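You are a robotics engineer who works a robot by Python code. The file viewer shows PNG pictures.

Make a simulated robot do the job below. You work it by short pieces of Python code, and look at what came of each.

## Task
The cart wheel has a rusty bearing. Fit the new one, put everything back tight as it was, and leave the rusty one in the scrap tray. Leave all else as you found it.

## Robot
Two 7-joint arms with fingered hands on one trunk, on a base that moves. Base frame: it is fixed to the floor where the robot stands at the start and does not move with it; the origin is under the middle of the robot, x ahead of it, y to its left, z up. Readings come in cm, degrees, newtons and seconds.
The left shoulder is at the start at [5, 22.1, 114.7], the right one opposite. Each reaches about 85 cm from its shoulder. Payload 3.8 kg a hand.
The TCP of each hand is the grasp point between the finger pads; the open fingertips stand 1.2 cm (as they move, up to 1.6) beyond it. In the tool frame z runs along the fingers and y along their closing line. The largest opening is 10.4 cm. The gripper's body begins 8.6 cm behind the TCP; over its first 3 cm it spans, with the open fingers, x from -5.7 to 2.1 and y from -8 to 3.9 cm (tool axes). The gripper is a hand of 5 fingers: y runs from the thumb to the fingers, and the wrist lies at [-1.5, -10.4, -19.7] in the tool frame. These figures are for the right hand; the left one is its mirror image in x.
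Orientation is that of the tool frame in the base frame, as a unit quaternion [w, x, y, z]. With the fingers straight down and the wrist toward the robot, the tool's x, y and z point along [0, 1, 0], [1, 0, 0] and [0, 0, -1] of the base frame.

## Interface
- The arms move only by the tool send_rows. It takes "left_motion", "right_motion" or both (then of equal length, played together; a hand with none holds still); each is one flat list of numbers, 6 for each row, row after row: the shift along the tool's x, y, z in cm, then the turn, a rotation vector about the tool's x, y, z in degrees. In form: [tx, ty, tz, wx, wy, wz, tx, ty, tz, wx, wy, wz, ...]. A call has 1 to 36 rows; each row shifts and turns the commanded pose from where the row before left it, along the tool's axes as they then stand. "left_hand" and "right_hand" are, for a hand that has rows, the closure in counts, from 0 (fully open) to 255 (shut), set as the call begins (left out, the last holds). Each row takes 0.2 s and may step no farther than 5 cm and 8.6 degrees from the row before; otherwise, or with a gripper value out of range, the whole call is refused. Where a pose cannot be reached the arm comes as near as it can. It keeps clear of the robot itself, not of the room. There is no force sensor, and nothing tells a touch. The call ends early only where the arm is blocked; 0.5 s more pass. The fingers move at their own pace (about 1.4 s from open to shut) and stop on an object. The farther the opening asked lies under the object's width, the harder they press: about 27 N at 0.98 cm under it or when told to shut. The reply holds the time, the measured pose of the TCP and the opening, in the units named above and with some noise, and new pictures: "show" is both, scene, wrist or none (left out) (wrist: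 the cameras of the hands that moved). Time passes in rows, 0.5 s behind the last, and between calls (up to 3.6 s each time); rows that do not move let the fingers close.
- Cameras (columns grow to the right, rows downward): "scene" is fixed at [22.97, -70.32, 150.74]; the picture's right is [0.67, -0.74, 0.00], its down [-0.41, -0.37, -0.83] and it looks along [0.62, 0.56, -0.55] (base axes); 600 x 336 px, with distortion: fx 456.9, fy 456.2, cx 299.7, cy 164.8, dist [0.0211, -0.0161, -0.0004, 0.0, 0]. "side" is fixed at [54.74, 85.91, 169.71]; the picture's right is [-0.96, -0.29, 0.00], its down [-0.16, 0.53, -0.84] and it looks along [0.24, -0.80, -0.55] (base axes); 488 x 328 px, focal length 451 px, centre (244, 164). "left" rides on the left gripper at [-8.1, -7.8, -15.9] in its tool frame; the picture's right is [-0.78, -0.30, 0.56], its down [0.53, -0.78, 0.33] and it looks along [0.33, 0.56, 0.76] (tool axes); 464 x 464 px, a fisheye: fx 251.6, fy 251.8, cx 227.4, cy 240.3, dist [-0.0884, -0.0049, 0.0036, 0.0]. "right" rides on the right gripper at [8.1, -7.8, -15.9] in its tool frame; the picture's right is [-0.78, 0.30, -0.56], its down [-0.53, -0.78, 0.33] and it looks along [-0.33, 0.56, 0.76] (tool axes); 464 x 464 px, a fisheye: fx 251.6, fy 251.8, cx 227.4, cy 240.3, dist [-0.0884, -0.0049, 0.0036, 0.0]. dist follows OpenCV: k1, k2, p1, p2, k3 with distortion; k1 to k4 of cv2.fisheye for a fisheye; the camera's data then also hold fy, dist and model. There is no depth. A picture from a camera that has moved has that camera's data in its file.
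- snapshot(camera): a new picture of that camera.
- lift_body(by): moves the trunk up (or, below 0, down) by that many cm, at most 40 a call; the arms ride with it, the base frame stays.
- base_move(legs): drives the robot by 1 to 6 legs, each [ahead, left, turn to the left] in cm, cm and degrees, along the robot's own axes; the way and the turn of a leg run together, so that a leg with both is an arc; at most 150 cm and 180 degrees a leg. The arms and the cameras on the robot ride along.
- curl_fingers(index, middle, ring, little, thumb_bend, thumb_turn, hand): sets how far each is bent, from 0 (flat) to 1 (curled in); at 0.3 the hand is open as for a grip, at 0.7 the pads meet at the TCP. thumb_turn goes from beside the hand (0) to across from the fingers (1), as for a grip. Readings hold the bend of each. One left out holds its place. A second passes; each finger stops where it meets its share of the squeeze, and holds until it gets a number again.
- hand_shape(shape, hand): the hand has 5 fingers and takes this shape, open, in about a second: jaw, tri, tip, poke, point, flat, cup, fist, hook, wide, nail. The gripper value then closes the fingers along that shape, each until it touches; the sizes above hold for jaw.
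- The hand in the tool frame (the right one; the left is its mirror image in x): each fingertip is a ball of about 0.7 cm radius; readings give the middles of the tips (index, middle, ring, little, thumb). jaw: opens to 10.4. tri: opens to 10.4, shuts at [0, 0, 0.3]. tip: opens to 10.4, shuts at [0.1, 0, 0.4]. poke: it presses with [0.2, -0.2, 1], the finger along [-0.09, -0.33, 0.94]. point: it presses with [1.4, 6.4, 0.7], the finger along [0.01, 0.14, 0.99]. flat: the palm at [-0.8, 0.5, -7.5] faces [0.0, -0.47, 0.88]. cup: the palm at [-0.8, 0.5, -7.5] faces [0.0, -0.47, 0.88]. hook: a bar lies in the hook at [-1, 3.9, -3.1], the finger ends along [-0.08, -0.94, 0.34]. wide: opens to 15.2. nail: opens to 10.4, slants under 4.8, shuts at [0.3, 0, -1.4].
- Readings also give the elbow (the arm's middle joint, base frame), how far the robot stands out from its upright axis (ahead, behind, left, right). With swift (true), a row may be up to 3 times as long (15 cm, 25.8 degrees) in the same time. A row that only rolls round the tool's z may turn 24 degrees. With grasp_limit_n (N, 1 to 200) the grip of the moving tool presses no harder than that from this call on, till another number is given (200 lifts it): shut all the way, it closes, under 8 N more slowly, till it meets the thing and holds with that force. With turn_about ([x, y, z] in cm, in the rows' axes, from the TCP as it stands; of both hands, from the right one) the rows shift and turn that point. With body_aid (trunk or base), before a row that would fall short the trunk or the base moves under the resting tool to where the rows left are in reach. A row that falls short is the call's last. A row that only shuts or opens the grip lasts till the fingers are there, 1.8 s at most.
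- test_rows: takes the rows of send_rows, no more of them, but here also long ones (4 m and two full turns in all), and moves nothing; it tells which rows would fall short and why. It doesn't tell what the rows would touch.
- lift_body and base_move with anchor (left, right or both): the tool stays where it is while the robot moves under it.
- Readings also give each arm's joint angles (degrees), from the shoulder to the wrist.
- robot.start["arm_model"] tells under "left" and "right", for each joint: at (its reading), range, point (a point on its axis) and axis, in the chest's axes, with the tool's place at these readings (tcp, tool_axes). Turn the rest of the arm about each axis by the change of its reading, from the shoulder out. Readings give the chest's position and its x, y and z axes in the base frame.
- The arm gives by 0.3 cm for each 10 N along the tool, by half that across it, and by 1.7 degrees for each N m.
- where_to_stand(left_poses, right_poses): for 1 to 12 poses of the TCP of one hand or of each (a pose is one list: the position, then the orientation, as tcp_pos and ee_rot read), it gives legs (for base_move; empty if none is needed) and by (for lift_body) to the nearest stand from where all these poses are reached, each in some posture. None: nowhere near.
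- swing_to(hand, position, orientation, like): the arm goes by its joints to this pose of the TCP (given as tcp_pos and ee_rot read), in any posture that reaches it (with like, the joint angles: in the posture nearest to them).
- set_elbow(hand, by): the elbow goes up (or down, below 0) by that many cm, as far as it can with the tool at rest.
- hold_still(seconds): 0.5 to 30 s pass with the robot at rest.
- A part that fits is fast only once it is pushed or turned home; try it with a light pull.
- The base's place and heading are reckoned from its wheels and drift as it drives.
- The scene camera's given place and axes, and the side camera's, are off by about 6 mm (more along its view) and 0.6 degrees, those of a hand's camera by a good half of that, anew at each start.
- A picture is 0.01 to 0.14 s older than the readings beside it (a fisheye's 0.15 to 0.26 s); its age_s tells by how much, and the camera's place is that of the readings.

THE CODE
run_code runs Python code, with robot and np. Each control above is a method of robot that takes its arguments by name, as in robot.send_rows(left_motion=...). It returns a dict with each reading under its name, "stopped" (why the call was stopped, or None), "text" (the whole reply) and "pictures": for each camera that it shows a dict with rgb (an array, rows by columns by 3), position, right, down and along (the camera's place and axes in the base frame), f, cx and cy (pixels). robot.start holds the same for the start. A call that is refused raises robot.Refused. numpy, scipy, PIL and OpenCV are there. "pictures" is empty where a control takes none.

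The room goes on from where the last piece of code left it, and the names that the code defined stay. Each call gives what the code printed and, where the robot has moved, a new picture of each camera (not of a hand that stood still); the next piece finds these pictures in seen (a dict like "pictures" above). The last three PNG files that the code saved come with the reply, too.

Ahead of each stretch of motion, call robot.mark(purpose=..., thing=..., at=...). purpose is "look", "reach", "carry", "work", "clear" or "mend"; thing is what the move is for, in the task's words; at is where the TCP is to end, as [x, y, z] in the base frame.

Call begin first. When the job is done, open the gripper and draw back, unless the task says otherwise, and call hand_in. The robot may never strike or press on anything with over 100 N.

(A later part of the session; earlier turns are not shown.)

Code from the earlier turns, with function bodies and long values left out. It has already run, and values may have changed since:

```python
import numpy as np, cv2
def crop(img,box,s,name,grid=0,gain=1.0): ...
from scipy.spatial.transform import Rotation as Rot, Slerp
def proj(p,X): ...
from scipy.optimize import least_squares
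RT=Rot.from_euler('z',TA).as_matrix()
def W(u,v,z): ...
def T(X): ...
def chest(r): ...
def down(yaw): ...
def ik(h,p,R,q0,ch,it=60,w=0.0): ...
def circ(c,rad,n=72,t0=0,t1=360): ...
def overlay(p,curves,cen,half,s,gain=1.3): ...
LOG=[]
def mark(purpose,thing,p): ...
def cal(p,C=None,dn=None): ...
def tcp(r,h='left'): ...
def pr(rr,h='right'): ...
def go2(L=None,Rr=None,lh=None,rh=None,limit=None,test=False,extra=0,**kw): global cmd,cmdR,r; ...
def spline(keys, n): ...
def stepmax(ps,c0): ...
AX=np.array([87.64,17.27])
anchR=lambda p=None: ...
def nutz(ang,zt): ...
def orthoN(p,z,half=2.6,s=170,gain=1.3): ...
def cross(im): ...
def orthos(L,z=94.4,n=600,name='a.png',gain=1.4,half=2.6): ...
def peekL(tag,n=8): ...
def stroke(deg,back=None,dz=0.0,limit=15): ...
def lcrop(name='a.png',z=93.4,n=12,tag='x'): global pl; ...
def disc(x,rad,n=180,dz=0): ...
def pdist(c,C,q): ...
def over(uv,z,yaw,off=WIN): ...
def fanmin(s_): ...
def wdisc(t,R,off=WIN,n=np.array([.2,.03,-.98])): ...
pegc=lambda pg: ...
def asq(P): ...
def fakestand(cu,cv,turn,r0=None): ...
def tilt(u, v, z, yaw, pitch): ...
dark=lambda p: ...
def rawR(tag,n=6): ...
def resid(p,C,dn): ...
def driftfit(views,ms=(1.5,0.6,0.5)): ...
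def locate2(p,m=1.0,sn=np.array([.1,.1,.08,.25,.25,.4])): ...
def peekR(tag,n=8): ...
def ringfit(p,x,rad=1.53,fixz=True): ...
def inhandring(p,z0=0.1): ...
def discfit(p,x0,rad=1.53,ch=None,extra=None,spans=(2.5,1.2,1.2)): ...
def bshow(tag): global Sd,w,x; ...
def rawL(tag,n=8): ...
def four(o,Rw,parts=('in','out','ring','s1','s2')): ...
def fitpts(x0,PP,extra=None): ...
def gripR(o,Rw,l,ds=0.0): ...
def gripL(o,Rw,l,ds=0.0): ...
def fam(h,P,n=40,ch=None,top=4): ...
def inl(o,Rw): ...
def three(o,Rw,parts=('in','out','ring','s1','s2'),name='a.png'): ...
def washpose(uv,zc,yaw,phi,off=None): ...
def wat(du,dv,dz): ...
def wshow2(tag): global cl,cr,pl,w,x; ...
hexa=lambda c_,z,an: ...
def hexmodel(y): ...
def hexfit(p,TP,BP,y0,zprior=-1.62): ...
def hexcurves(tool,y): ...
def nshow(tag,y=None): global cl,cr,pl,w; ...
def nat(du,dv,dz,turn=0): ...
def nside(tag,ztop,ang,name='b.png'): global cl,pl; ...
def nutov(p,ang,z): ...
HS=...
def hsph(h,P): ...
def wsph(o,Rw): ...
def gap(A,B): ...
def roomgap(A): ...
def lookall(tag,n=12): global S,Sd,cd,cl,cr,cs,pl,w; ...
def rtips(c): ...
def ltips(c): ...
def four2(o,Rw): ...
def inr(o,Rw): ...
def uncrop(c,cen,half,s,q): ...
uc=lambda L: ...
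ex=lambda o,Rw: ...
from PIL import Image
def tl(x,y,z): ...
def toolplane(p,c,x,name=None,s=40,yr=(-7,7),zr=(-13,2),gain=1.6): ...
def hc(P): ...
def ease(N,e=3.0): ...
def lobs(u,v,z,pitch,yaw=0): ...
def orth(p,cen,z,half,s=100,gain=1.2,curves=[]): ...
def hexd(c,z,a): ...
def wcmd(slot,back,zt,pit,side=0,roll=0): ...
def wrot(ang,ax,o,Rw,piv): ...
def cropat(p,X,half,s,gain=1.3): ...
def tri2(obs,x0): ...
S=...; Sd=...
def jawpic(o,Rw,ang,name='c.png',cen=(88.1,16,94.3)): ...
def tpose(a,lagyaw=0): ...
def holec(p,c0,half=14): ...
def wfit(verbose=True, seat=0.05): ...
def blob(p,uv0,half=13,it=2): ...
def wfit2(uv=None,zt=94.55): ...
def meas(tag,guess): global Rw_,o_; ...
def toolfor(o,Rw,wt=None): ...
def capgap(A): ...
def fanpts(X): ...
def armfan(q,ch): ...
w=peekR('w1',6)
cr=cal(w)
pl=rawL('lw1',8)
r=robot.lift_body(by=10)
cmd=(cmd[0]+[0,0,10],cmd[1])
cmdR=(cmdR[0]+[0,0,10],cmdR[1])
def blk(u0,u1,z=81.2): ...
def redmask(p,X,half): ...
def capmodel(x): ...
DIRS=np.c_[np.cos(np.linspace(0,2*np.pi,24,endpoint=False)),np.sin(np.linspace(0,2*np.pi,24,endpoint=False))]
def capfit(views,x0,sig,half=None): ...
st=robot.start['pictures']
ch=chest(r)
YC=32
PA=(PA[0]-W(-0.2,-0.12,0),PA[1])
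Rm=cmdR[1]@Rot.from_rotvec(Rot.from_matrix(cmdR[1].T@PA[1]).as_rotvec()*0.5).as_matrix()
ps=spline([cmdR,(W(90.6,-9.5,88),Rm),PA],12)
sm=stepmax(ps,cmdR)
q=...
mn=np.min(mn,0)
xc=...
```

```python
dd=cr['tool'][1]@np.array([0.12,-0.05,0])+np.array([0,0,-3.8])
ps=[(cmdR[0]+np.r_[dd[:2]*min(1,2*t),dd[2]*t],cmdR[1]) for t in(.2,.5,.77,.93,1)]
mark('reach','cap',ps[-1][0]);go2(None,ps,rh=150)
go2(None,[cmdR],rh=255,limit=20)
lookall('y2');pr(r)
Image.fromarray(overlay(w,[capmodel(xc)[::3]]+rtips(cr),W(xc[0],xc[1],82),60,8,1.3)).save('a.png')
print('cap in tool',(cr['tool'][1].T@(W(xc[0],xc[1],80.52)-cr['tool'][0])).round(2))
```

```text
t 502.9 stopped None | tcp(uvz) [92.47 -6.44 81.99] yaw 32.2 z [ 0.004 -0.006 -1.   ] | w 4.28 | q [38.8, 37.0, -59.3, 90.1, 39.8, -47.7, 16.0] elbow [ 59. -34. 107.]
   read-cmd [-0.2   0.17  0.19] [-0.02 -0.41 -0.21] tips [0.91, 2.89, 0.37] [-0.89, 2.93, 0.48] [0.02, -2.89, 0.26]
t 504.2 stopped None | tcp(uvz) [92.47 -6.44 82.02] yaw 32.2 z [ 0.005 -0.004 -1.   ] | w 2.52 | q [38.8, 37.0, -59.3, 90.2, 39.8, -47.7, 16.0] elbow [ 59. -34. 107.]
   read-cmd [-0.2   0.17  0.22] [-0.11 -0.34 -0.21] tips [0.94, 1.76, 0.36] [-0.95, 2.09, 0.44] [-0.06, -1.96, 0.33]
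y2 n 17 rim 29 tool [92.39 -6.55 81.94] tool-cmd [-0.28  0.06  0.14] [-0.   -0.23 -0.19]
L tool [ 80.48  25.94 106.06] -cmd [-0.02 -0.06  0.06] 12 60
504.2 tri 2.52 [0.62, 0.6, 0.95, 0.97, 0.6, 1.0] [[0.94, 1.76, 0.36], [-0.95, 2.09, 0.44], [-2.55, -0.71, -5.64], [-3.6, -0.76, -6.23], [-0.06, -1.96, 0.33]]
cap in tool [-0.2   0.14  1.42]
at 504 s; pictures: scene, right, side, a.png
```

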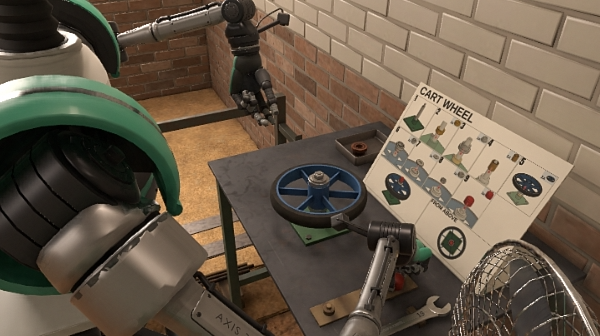

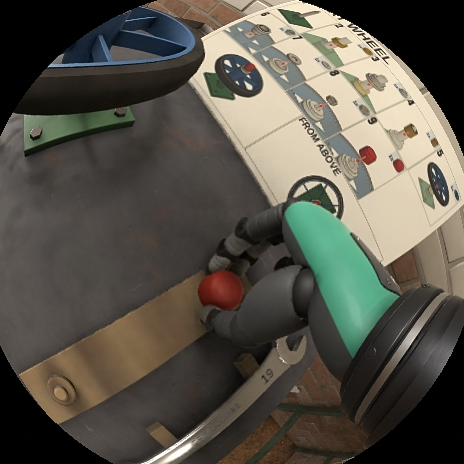

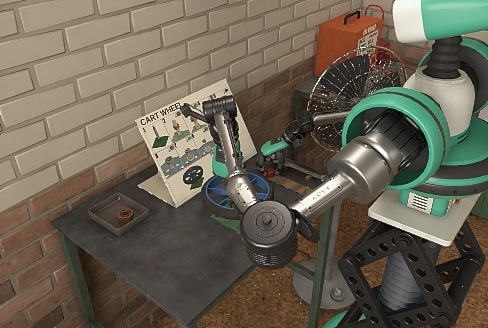

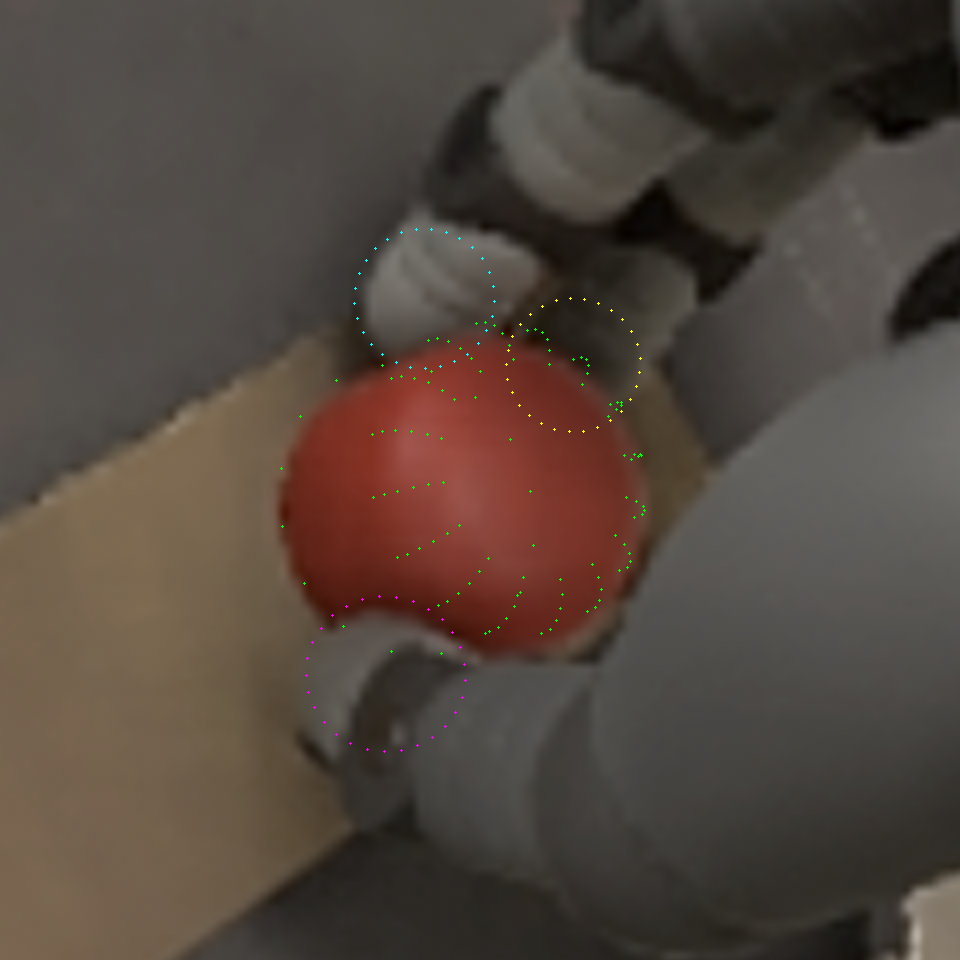

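```python
YA=52
PC=over(AX,97.2,YA,(-0.3,0.05));PC=(PC[0]-W(-0.15,-0.05,0.15),PC[1])
keys=[cmdR,(cmdR[0]+W(-0.1,0.2,3.5),cmdR[1]),(W(91.5,-2,93),down(38)),(W(89,9,98.6),down(47)),(PC[0]+W(0.2,-1.5,0.9),down(51.5)),PC]
ps=spline(keys,17);sm=stepmax(ps,cmdR);print(sm);q=np.array(r['right_joint angles'],float);ch=chest(r);mn=[]
for P in ps:
    q,e=ik('right',*P,q,ch);A=hsph('right',P);cp=(np.array([T(P[0])-[0,0,.3]]),np.array([1.9]))
    mn.append([-e,armfan(q,ch),gap(A,hsph('left',cmd)),roomgap(A)[0],roomgap(cp)[0]])
mn=np.min(mn,0);print(mn.round(1),q.round(0),np.array([T(p[0]) for p in ps]).round(1)[[0,1,2,3,-4,-3,-2,-1]])
if sm[0]<4.5 and mn[0]>-.1 and mn[1]>3 and mn[2]>4 and mn[3]>2 and mn[4]>2:
    mark('carry','cap onto the nut',PC[0]);go2(None,ps)
    lookall('y3');pr(r)
    Image.fromarray(overlay(w,[hexd(AX,94.33,-71.5)]+rtips(cr),W(*AX,96),60,8,1.3)).save('a.png')
    Image.fromarray(np.hstack([overlay(pl,[],W(*AX,96),32,9,1.2)[::-1,::-1],overlay(Sd,[],W(*AX,96),24,12,1.2),overlay(S,[],W(*AX,96),24,12,1.2)])).save('b.png')
```

```text
(np.float64(2.2), np.float64(1.8))
[-0.   5.8  7.2  4.8  4.1] [ 57.   9. -66.  89.  44. -68.  17.] [[92.6 -6.6 83.1]
 [92.6 -6.4 85.2]
 [92.4 -5.9 87.2]
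 [92.2 -5.  89.1]
 [88.3 12.4 98.8]
 [88.  14.5 98.5]
 [87.7 16.3 97.7]
 [87.5 17.5 97. ]]
t 508.1 stopped None | tcp(uvz) [87.22 17.8  97.22] yaw 52.0 z [ 0.     0.004 -1.   ] | w 2.24 | q [57.5, 9.9, -66.1, 90.5, 43.9, -68.6, 17.5] elbow [ 68. -21. 110.]
   read-cmd [-0.3   0.34  0.17] [-0.18  0.12 -0.04] tips [0.94, 1.76, 0.36] [-1.0, 2.05, 0.48] [0.03, -1.81, 0.34]
y3 n 11 rim 42 tool [87.26 17.41 97.14] tool-cmd [-0.26 -0.06  0.09] [-0.06  0.26 -0.02]
L tool [ 80.48  25.97 106.06] -cmd [-0.02 -0.03  0.06] 12 47
508.1 tri 2.24 [0.62, 0.6, 1.0, 1.0, 0.62, 1.0] [[0.94, 1.76, 0.36], [-1.0, 2.05, 0.48], [-2.53, -0.44, -6.57], [-3.68, -0.63, -6.99], [0.03, -1.81, 0.34]]
at 508 s; pictures: scene, right, side, a.png, b.png
```

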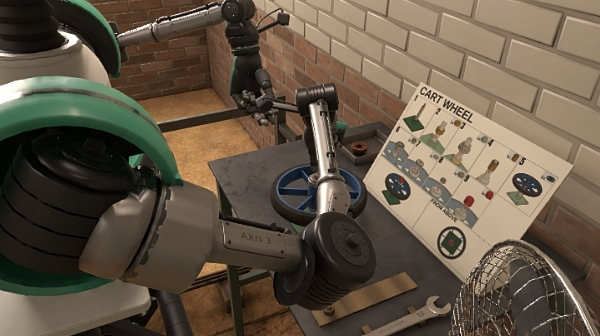

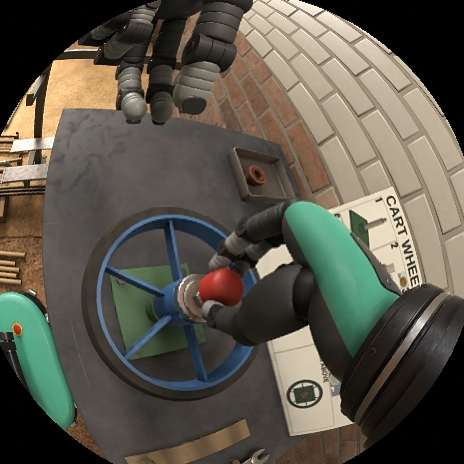

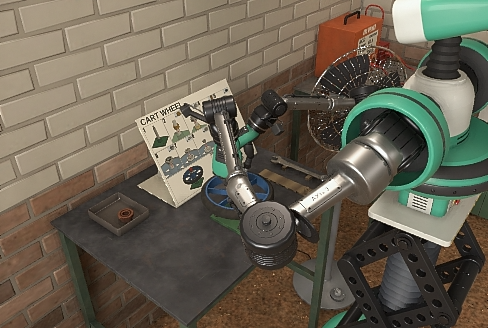

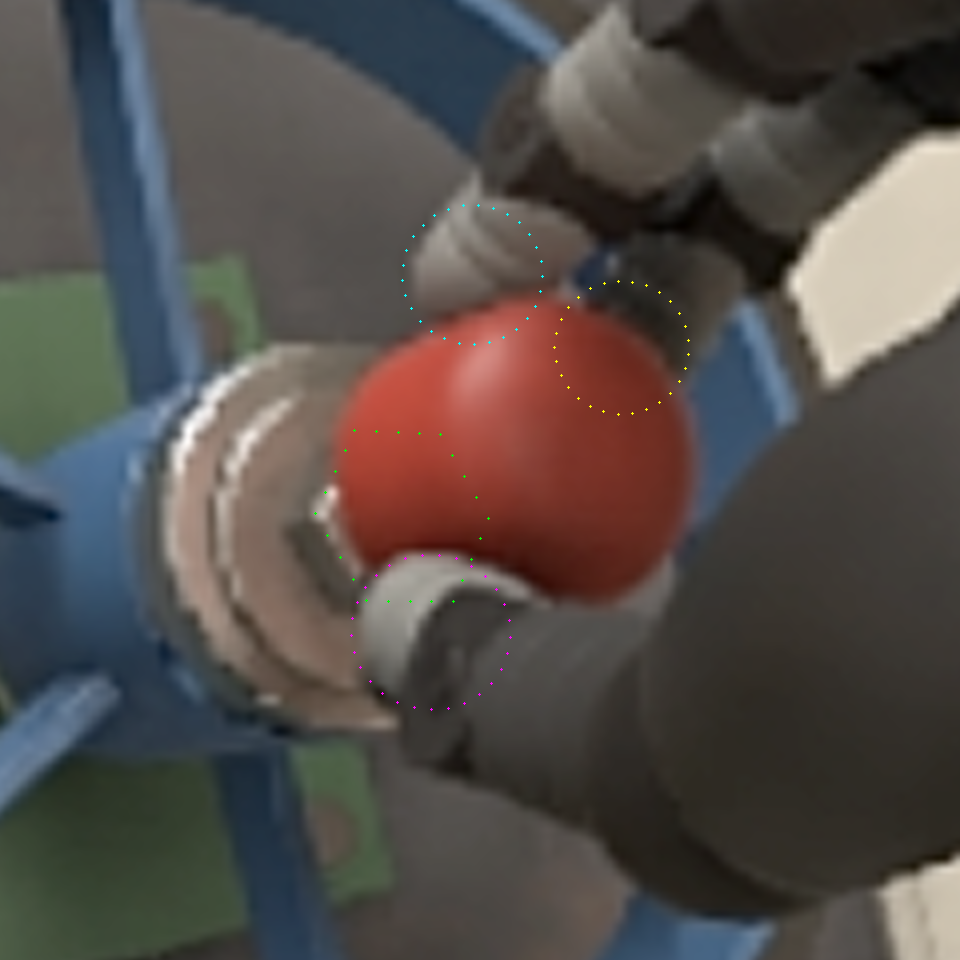

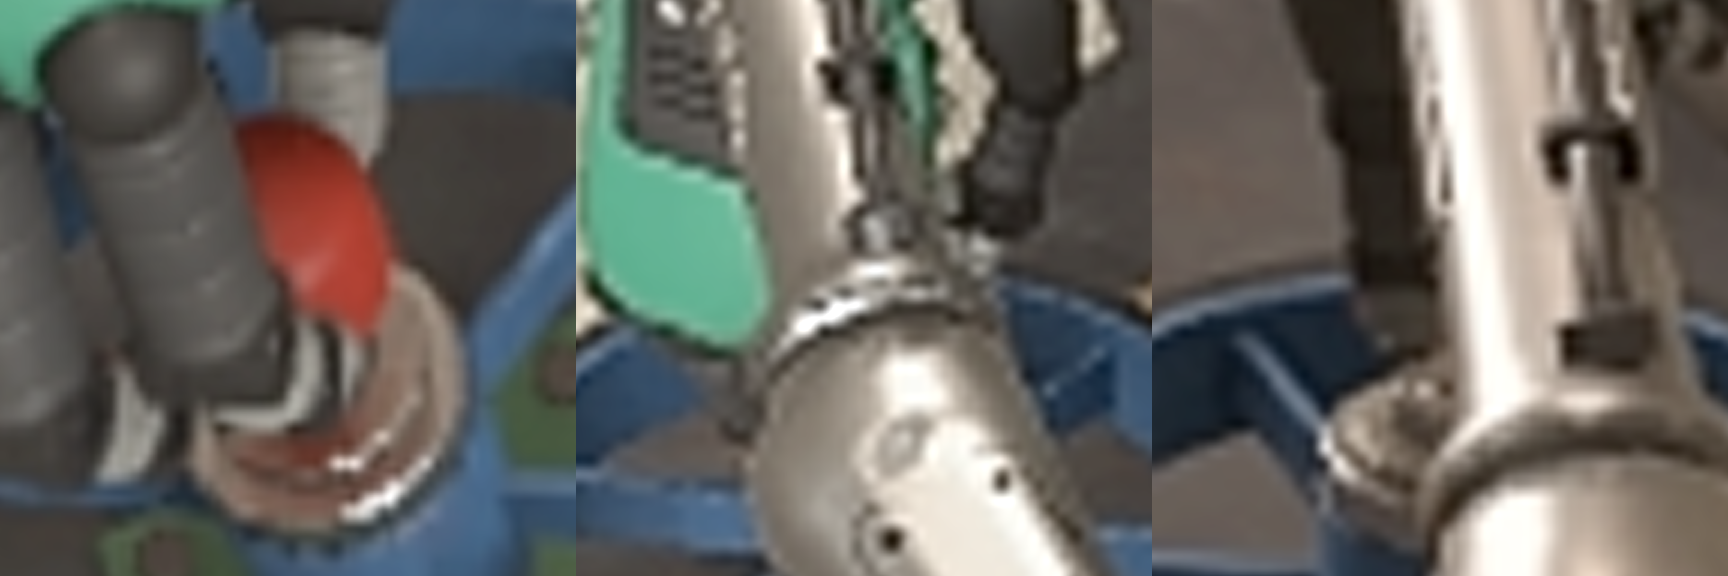

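```python
def capmodel2(x,shape=(2.24,1.53,0.47)):
    M=capmodel([0,0,0,*shape])@RT;return (M@Rot.from_rotvec(np.radians([x[3],x[4],0])).as_matrix().T+x[:3])@RT.T
ANG=np.degrees(np.arctan2(DIRS[:,1],DIRS[:,0]))%360
def capfit2(views,x0,sig):
    C=[(cal(p),(redmask(p,W(x0[0],x0[1],x0[2]+1.2),hf)@DIRS.T).max(0),((ANG-a0)%360)<=(a1-a0)%360) for p,hf,a0,a1 in views]
    s=least_squares(lambda x:np.r_[np.concatenate([(((proj(c,capmodel2(x))@DIRS.T).max(0)-m)/.3)[k] for c,m,k in C]),(x-np.array(x0))/np.array(sig)],x0,loss='soft_l1')
    print('cap bottom centre',s.x.round(2),'res',(np.abs(s.fun[:-5])*.3).mean().round(2));return s.x
c0=T(cr['tool'][0]+cr['tool'][1]@np.array([-.3,.05,1.42]));print(c0.round(2))
xa=capfit2([(w,34,165,60)],[*c0,0,0],[.3,.3,.06,4,4])
xb=capfit2([(w,34,165,60),(pl,22,90,195)],[*c0,0,0],[.3,.3,.1,4,4])
Image.fromarray(np.hstack([overlay(w,[capmodel2(xb)[::2],circ(W(*AX,93.42),1.78,40),circ(W(*AX,93.1),2.23,40)],W(*AX,96),44,8,1.3),overlay(pl,[capmodel2(xb)[::2],circ(W(*AX,93.42),1.78,40),circ(W(*AX,93.1),2.23,40)],W(*AX,96),32,11,1.2)[::-1,::-1]])).save('a.png')
```

```text
[87.52 17.27 95.72]
cap bottom centre [ 87.74  17.5   95.72   2.51 -10.68] res 0.15
cap bottom centre [87.71 17.48 95.71  1.74 -8.82] res 0.22
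at 508 s; pictures: a.png
```

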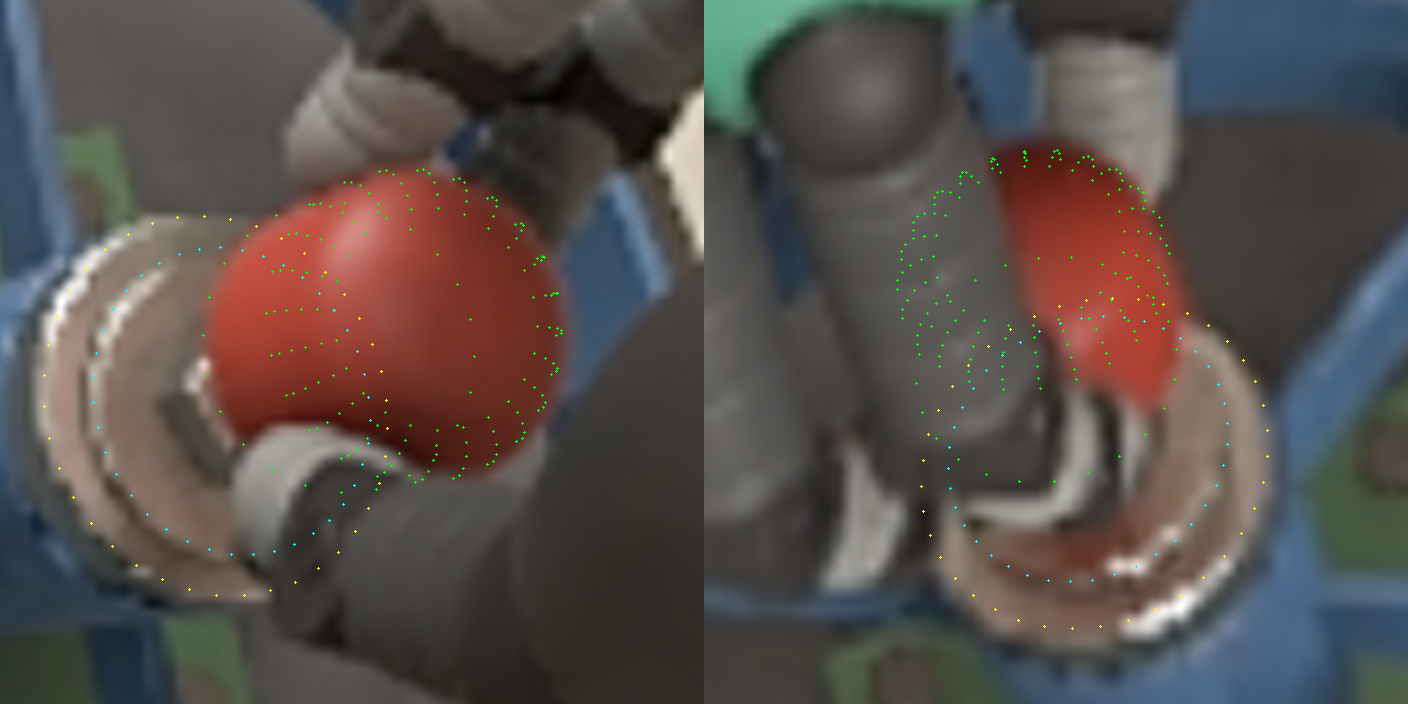

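```python
dd=W(0.03,-0.14,-1.85)
ps=[(cmdR[0]+np.r_[dd[:2]*min(1,2.5*t),dd[2]*t],cmdR[1]) for t in(.17,.42,.63,.79,.91,1)]
mark('carry','cap onto the nut',ps[-1][0]);go2(None,ps)
def caplook(tag):
    global xb
    lookall(tag);pr(r);c0=T(cr['tool'][0]+cr['tool'][1]@np.array([-.22,.17,1.42]));print('carried model',c0.round(2))
    xb=capfit2([(w,34,165,60),(pl,22,90,195)],[*c0,0,0],[.3,.3,.3,4,4]);m0=capmodel2(np.r_[c0,0,0])[::2]
    cv_=[m0,circ(W(*AX,93.42),1.78,40),circ(W(*AX,93.1),2.23,40)]
    Image.fromarray(np.vstack([np.hstack([overlay(w,c_,W(*AX,94.5),44,8,1.3),overlay(pl,c_,W(*AX,94.5),32,11,1.2)[::-1,::-1]]) for c_ in(cv_,[])])).save('a.png')
caplook('y4')
```

```text
t 509.6 stopped None | tcp(uvz) [87.41 17.4  95.3 ] yaw 52.1 z [ 0.001  0.008 -1.   ] | w 2.27 | q [55.8, 10.4, -66.8, 89.5, 42.9, -66.2, 16.8] elbow [ 68. -21. 110.]
   read-cmd [-0.14  0.07  0.1 ] [-0.37  0.24 -0.14] tips [0.77, 1.76, 0.39] [-1.0, 2.02, 0.37] [0.03, -1.81, 0.34]
y4 n 10 rim 40 tool [87.39 17.27 95.31] tool-cmd [-0.16 -0.06  0.11] [-0.26  0.28  0.05]
L tool [ 80.49  25.96 106.05] -cmd [-0.01 -0.04  0.05] 12 48
509.6 tri 2.27 [0.62, 0.61, 1.0, 1.0, 0.62, 1.0] [[0.77, 1.76, 0.39], [-1.0, 2.02, 0.37], [-2.53, -0.44, -6.57], [-3.68, -0.63, -6.99], [0.03, -1.81, 0.34]]
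carried model [87.67 17.28 93.89]
cap bottom centre [87.69 17.28 93.89  1.15  1.23] res 0.22
at 510 s; pictures: scene, right, side, a.png
```

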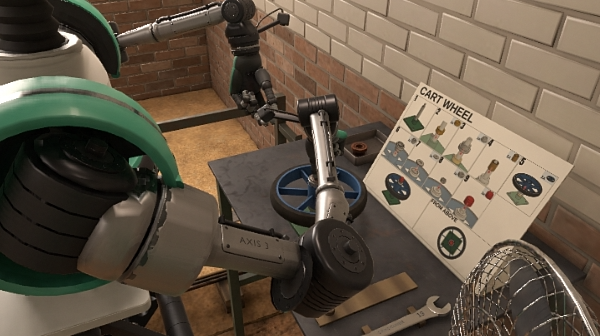

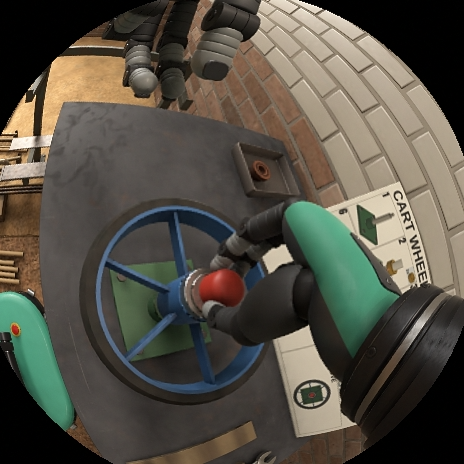

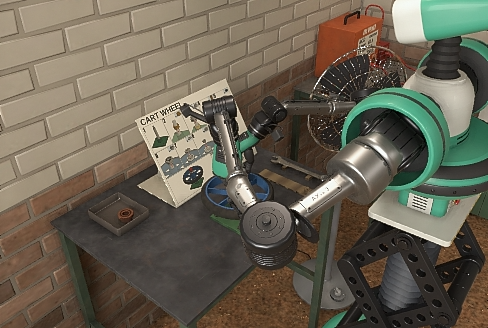

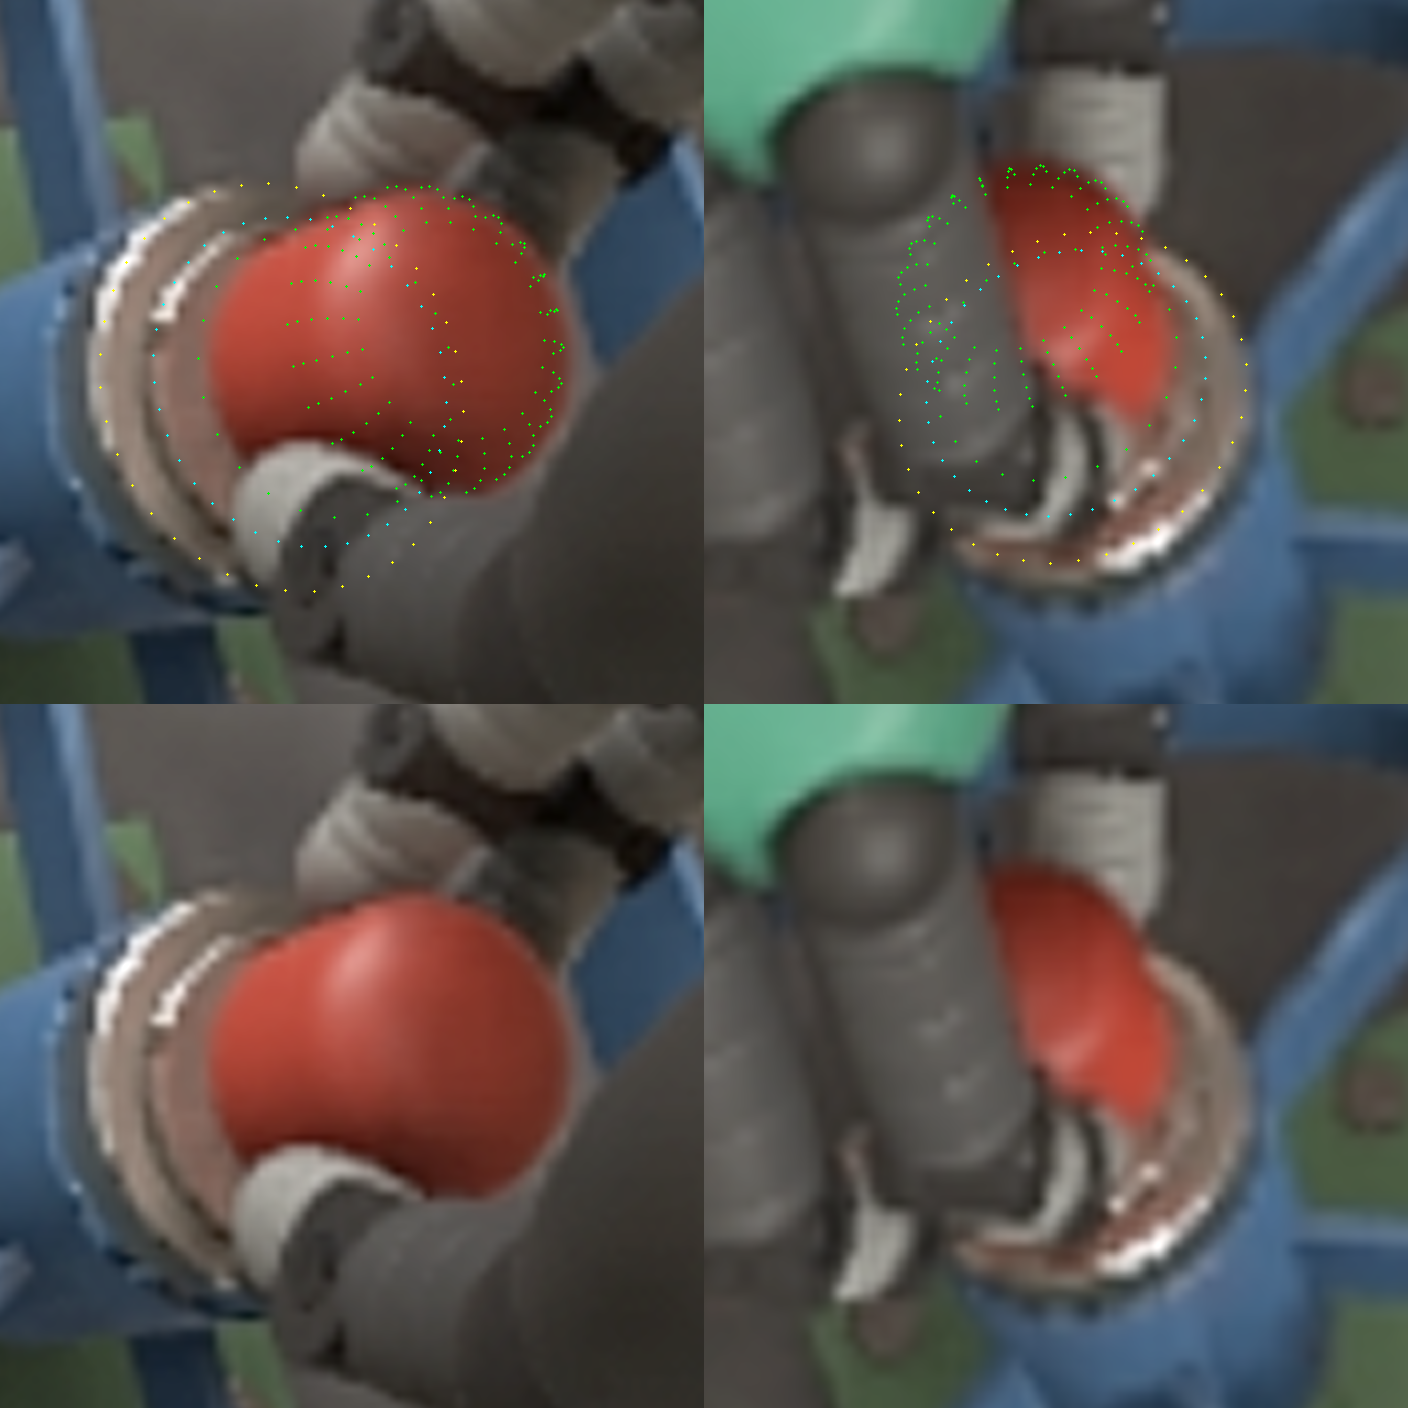

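```python
pz=cmdR[0].copy()
ps=[(pz+W(-0.02,0,-a),cmdR[1]) for a in(0.25,0.55,0.8,1.0,1.1)]
mark('work','cap: press home',ps[-1][0]);go2(None,ps,rh=255,limit=27)
caplook('y5')
```

```text
t 510.8 stopped None | tcp(uvz) [87.38 17.57 94.71] yaw 52.1 z [ 0.004  0.005 -1.   ] | w 2.24 | q [55.4, 10.1, -67.2, 88.9, 42.2, -65.6, 16.8] elbow [ 67. -21. 109.]
   read-cmd [-0.15  0.24  0.61] [-0.39 -0.02 -0.14] tips [0.85, 1.73, 0.3] [-1.0, 2.02, 0.37] [-0.16, -1.75, 0.25]
y5 n 9 rim 42 tool [87.32 17.35 94.65] tool-cmd [-0.21  0.02  0.55] [-0.52  0.26  0.02]
L tool [ 80.41  25.92 106.09] -cmd [-0.09 -0.08  0.09] 12 51
510.8 tri 2.24 [0.63, 0.61, 1.0, 1.0, 0.62, 1.0] [[0.85, 1.73, 0.3], [-1.0, 2.02, 0.37], [-2.53, -0.44, -6.57], [-3.68, -0.63, -6.99], [-0.16, -1.75, 0.25]]
carried model [87.6  17.36 93.24]
cap bottom centre [87.73 17.32 93.32 -0.11 -1.28] res 0.26
at 511 s; pictures: scene, right, side, a.png
```

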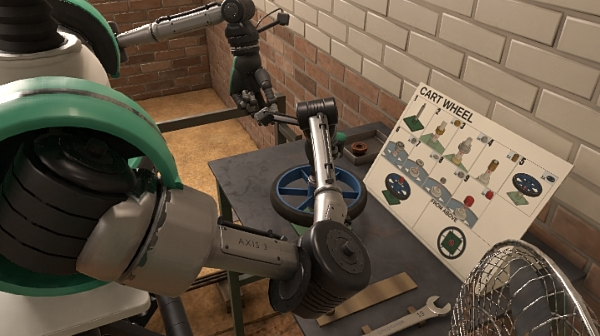

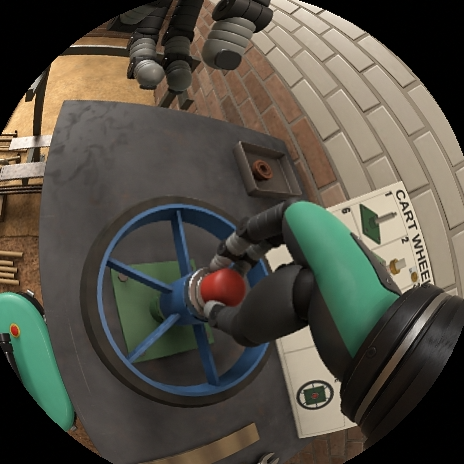

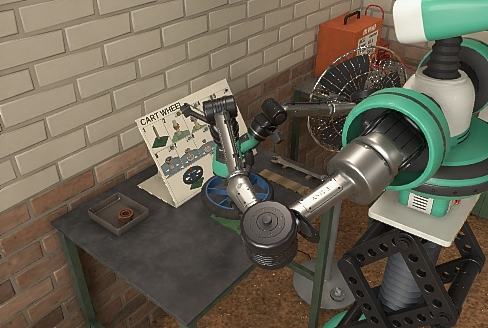

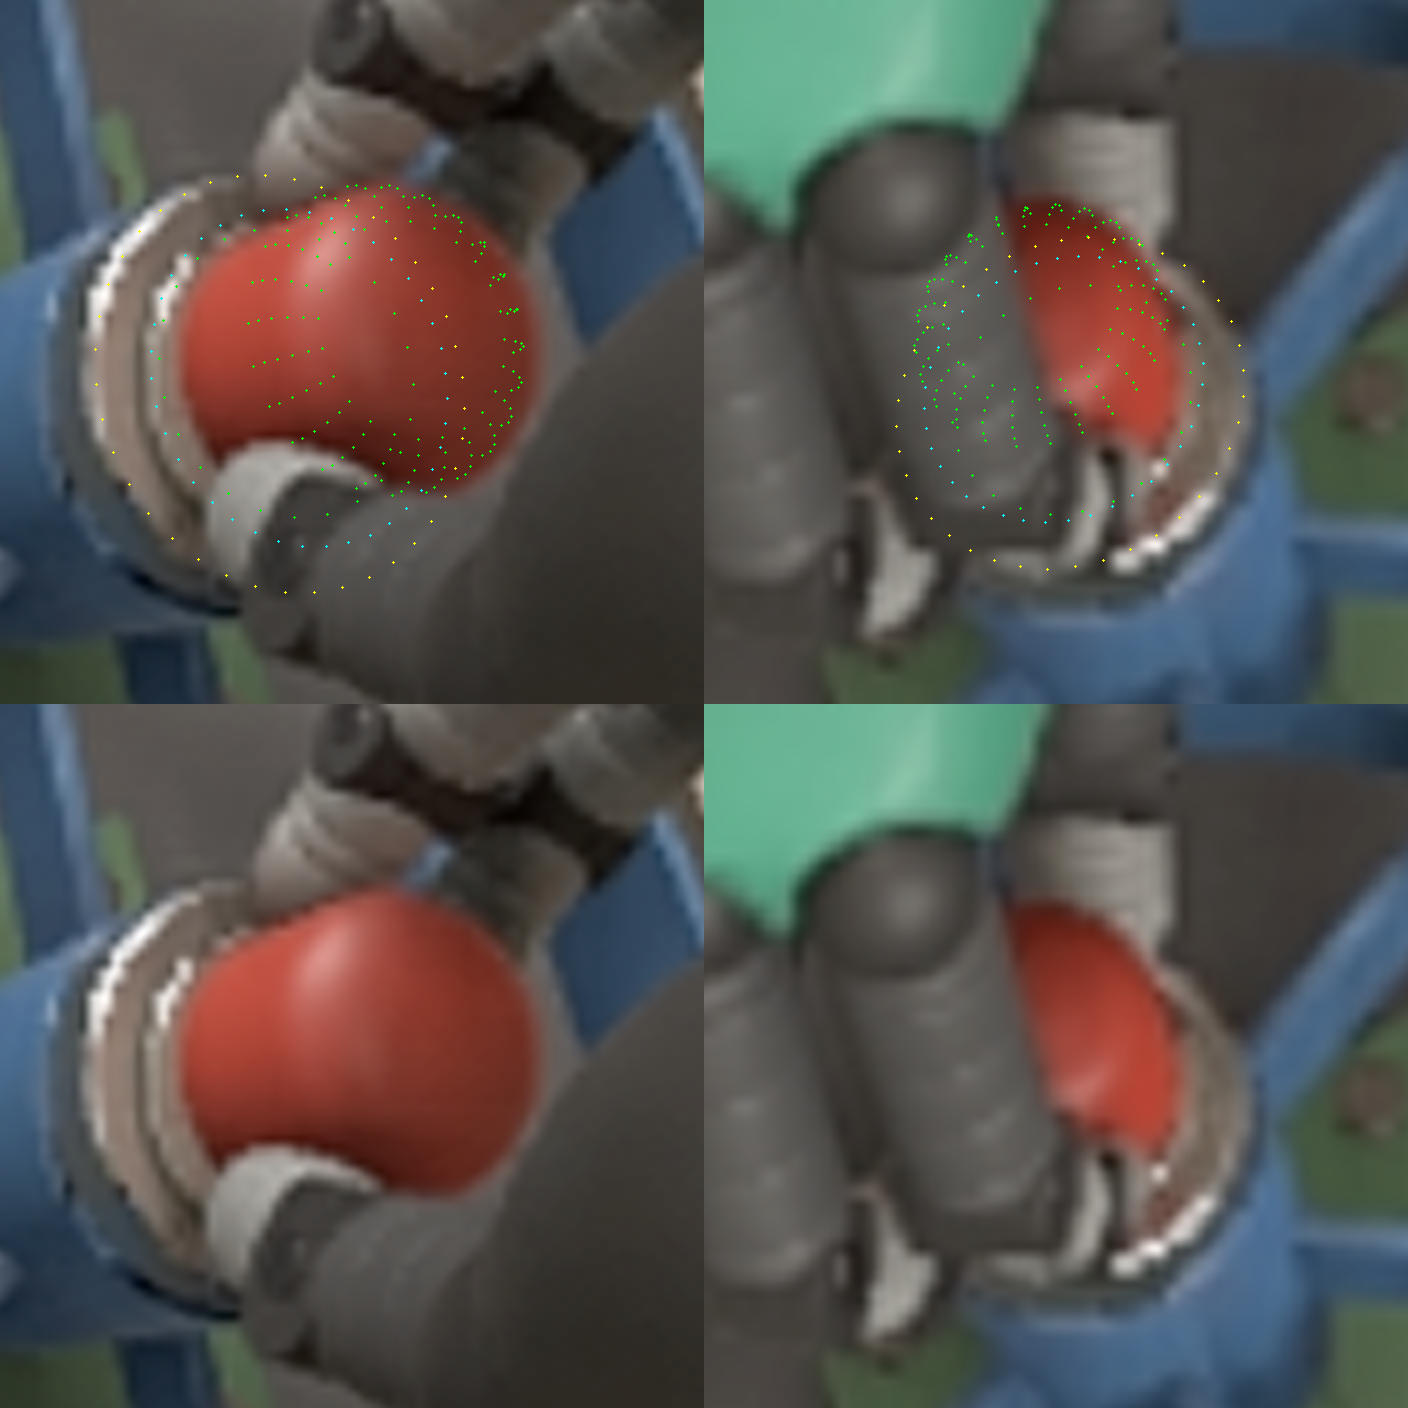

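```python
for i in range(0,7):
    c_,r_=LOG[i];t,R=tcp(r_,'left');print(i,r_['time_s'],T(t).round(2),'cmd',T(c_[0]).round(2),'w',r_['left_grip_width'],r_['left_fingertips'][0],r_['left_fingertips'][4])
for i in range(len(LOG)):
    c_,r_=LOG[i];t,R=tcp(r_,'right')
    if 325<r_['time_s']<375:print(i,r_['time_s'],T(t).round(2),'w',r_['right_grip_width'])
```

```text
0 10.0 [87.52 17.55 98.33] cmd [87.5  17.16 98.5 ] w 5.61 [-0.91, 3.52, 0.41] [0.03, -3.63, 0.32]
1 11.2 [87.73 17.56 95.02] cmd [87.59 17.17 94.95] w 5.63 [-0.91, 3.52, 0.41] [0.03, -3.63, 0.32]
2 12.9 [87.74 17.53 95.05] cmd [87.59 17.17 94.95] w 2.17 [-0.89, 1.66, 0.44] [0.04, -2.11, 0.35]
3 14.4 [87.68 17.62 98.8 ] cmd [87.59 17.17 98.6 ] w 1.98 [-0.9, 1.58, 0.38] [0.03, -2.16, 0.35]
4 16.9 [92.62 -6.57 86.61] cmd [92.5 -6.9 86.5] w 1.98 [-0.9, 1.58, 0.38] [0.03, -2.16, 0.35]
5 18.4 [92.71 -6.19 82.28] cmd [92.5  -6.85 82.15] w 1.98 [-0.9, 1.58, 0.38] [0.03, -2.16, 0.35]
6 20.3 [92.73 -6.23 82.25] cmd [92.5  -6.85 82.15] w 5.28 [-0.89, 3.26, 0.4] [0.02, -3.41, 0.36]
138 327.1 [87.38 17.52 98.35] w 3.4
139 328.4 [87.62 17.59 95.66] w 3.38
140 329.8 [87.8  17.46 93.91] w 3.32
141 331.3 [87.67 17.52 92.96] w 3.36
142 332.2 [87.78 17.41 92.94] w 3.4
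143 333.3 [87.79 17.44 93.15] w 3.32
144 334.0 [87.73 17.44 93.49] w 3.32
145 337.0 [87.69 17.55 92.78] w 3.37
146 337.7 [87.81 17.56 92.75] w 3.34
147 340.6 [87.48 16.94 97.51] w 5.95
148 352.3 [77.19 -6.91 83.74] w 4.34
149 353.5 [77.35 -6.68 80.43] w 4.34
150 354.8 [77.36 -6.67 80.48] w 3.1
151 355.8 [77.38 -6.64 83.01] w 2.93
152 359.8 [87.44 17.38 94.63] w 2.89
153 360.9 [87.47 17.54 94.08] w 2.89
154 362.2 [87.68 17.61 92.88] w 2.83
155 364.1 [87.69 17.49 95.78] w 4.43
156 367.6 [85.32 -6.7  81.59] w 2.98
157 368.7 [85.2  -6.66 79.94] w 3.09
158 369.4 [85.07 -6.61 79.82] w 2.16
159 370.5 [85.16 -6.61 82.13] w 1.46
at 511 s; pictures: none, as the robot has not moved
```

```python
pz=cmdR[0].copy()
ps=[(pz+W(0,0,-a),cmdR[1]) for a in(0.2,0.35,0.35,0.0,-0.35,-0.48)]
mark('work','cap: press home',pz+W(0,0,-.35));go2(None,ps)
pz=cmdR[0].copy()
ps=[(pz+W(0,0,a),cmdR[1]) for a in(0,0,0,0.12,0.3,0.5,0.65)]
mark('work','cap: light pull',ps[-1][0]);go2(None,ps,rh=255,limit=1.5)
caplook('y6')
```

```text
t 512.1 stopped None | tcp(uvz) [87.42 17.53 94.67] yaw 52.1 z [ 0.002  0.001 -1.   ] | w 2.25 | q [55.4, 10.1, -67.1, 88.9, 42.4, -65.9, 16.6] elbow [ 68. -21. 109.]
   read-cmd [-0.11  0.2   0.09] [-0.13 -0.03 -0.14] tips [0.85, 1.73, 0.3] [-1.0, 2.02, 0.37] [-0.08, -1.83, 0.25]
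t 513.8 stopped None | tcp(uvz) [87.27 17.48 95.13] yaw 52.0 z [-0.003 -0.002 -1.   ] | w 2.37 | q [55.7, 10.1, -66.9, 89.2, 42.6, -66.7, 16.8] elbow [ 68. -21. 110.]
   read-cmd [-0.27  0.15 -0.1 ] [ 0.18  0.05 -0.04] tips [0.95, 1.94, 0.43] [-0.86, 2.22, 0.37] [0.04, -1.95, 0.31]
y6 n 9 rim 42 tool [87.31 17.25 94.85] tool-cmd [-0.22 -0.07 -0.38] [0.22 0.16 0.08]
L tool [ 80.54  25.97 106.03] -cmd [ 0.04 -0.03  0.03] 12 50
513.8 tri 2.37 [0.6, 0.58, 0.98, 0.99, 0.62, 1.0] [[0.95, 1.94, 0.43], [-0.86, 2.22, 0.37], [-2.57, -0.7, -5.97], [-3.62, -0.77, -6.52], [0.04, -1.95, 0.31]]
carried model [87.58 17.25 93.43]
cap bottom centre [87.87 17.35 93.25  2.53 -9.24] res 0.25
at 514 s; pictures: scene, side, a.png
```

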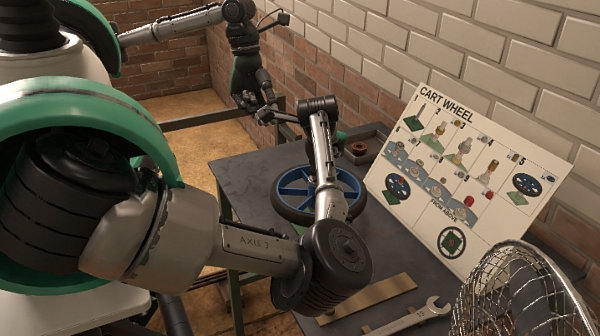

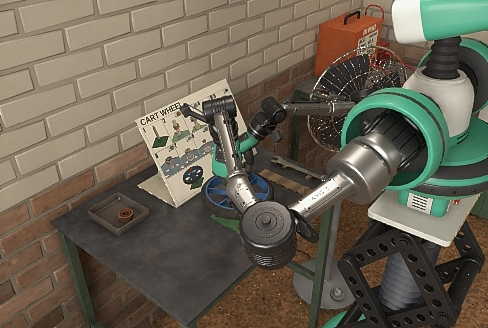

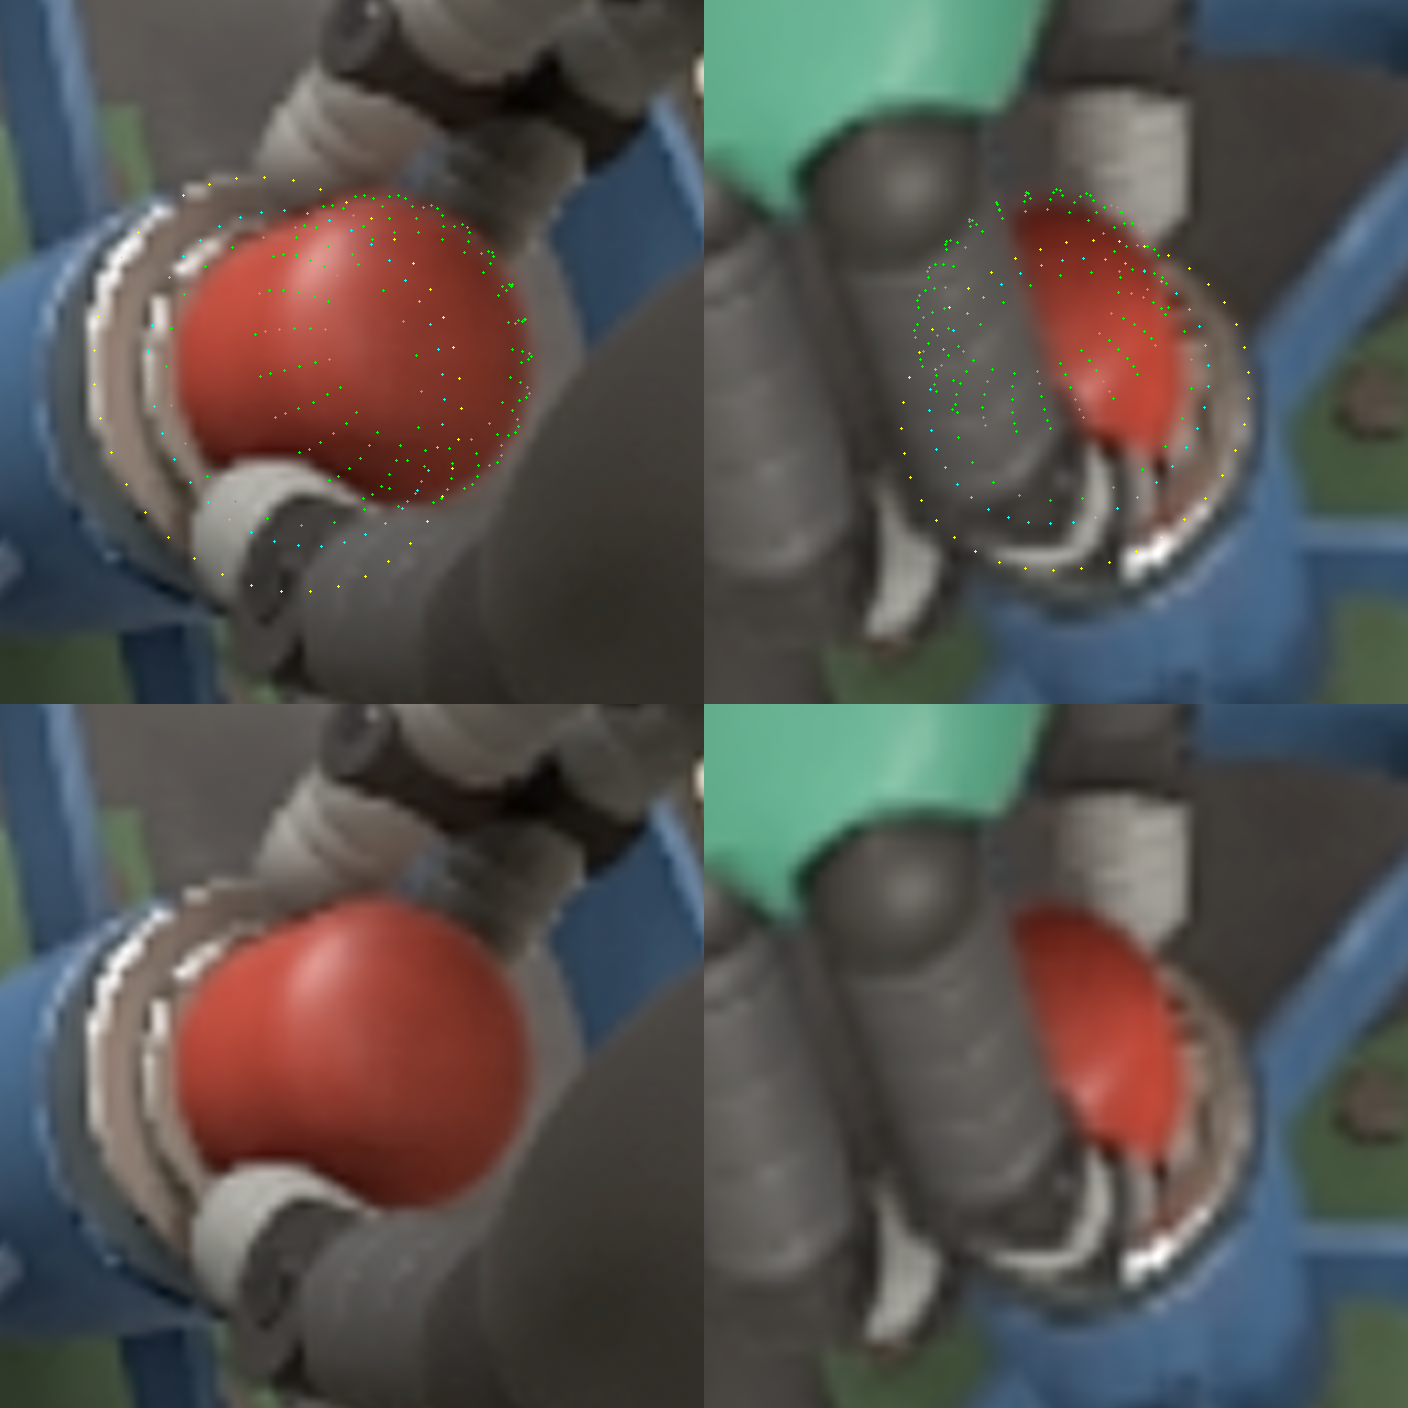

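```python
r=robot.hold_still(seconds=0.5);print(T(tcp(r,'right')[0]-cmdR[0]).round(2));caplook('y7')
```

```text
[-0.1   0.21 -0.12]
y7 n 10 rim 41 tool [87.29 17.3  94.99] tool-cmd [-0.24 -0.03 -0.24] [0.11 0.14 0.05]
L tool [ 80.53  25.96 106.04] -cmd [ 0.03 -0.04  0.04] 12 50
514.3 tri 2.49 [0.6, 0.58, 0.97, 0.98, 0.61, 1.0] [[0.95, 1.94, 0.43], [-0.86, 2.22, 0.37], [-2.5, -0.59, -5.96], [-3.67, -0.63, -6.37], [0.04, -1.95, 0.31]]
carried model [87.56 17.3  93.57]
cap bottom centre [87.84 17.34 93.23  2.04 -8.31] res 0.18
at 514 s; pictures: scene, side, a.png
```

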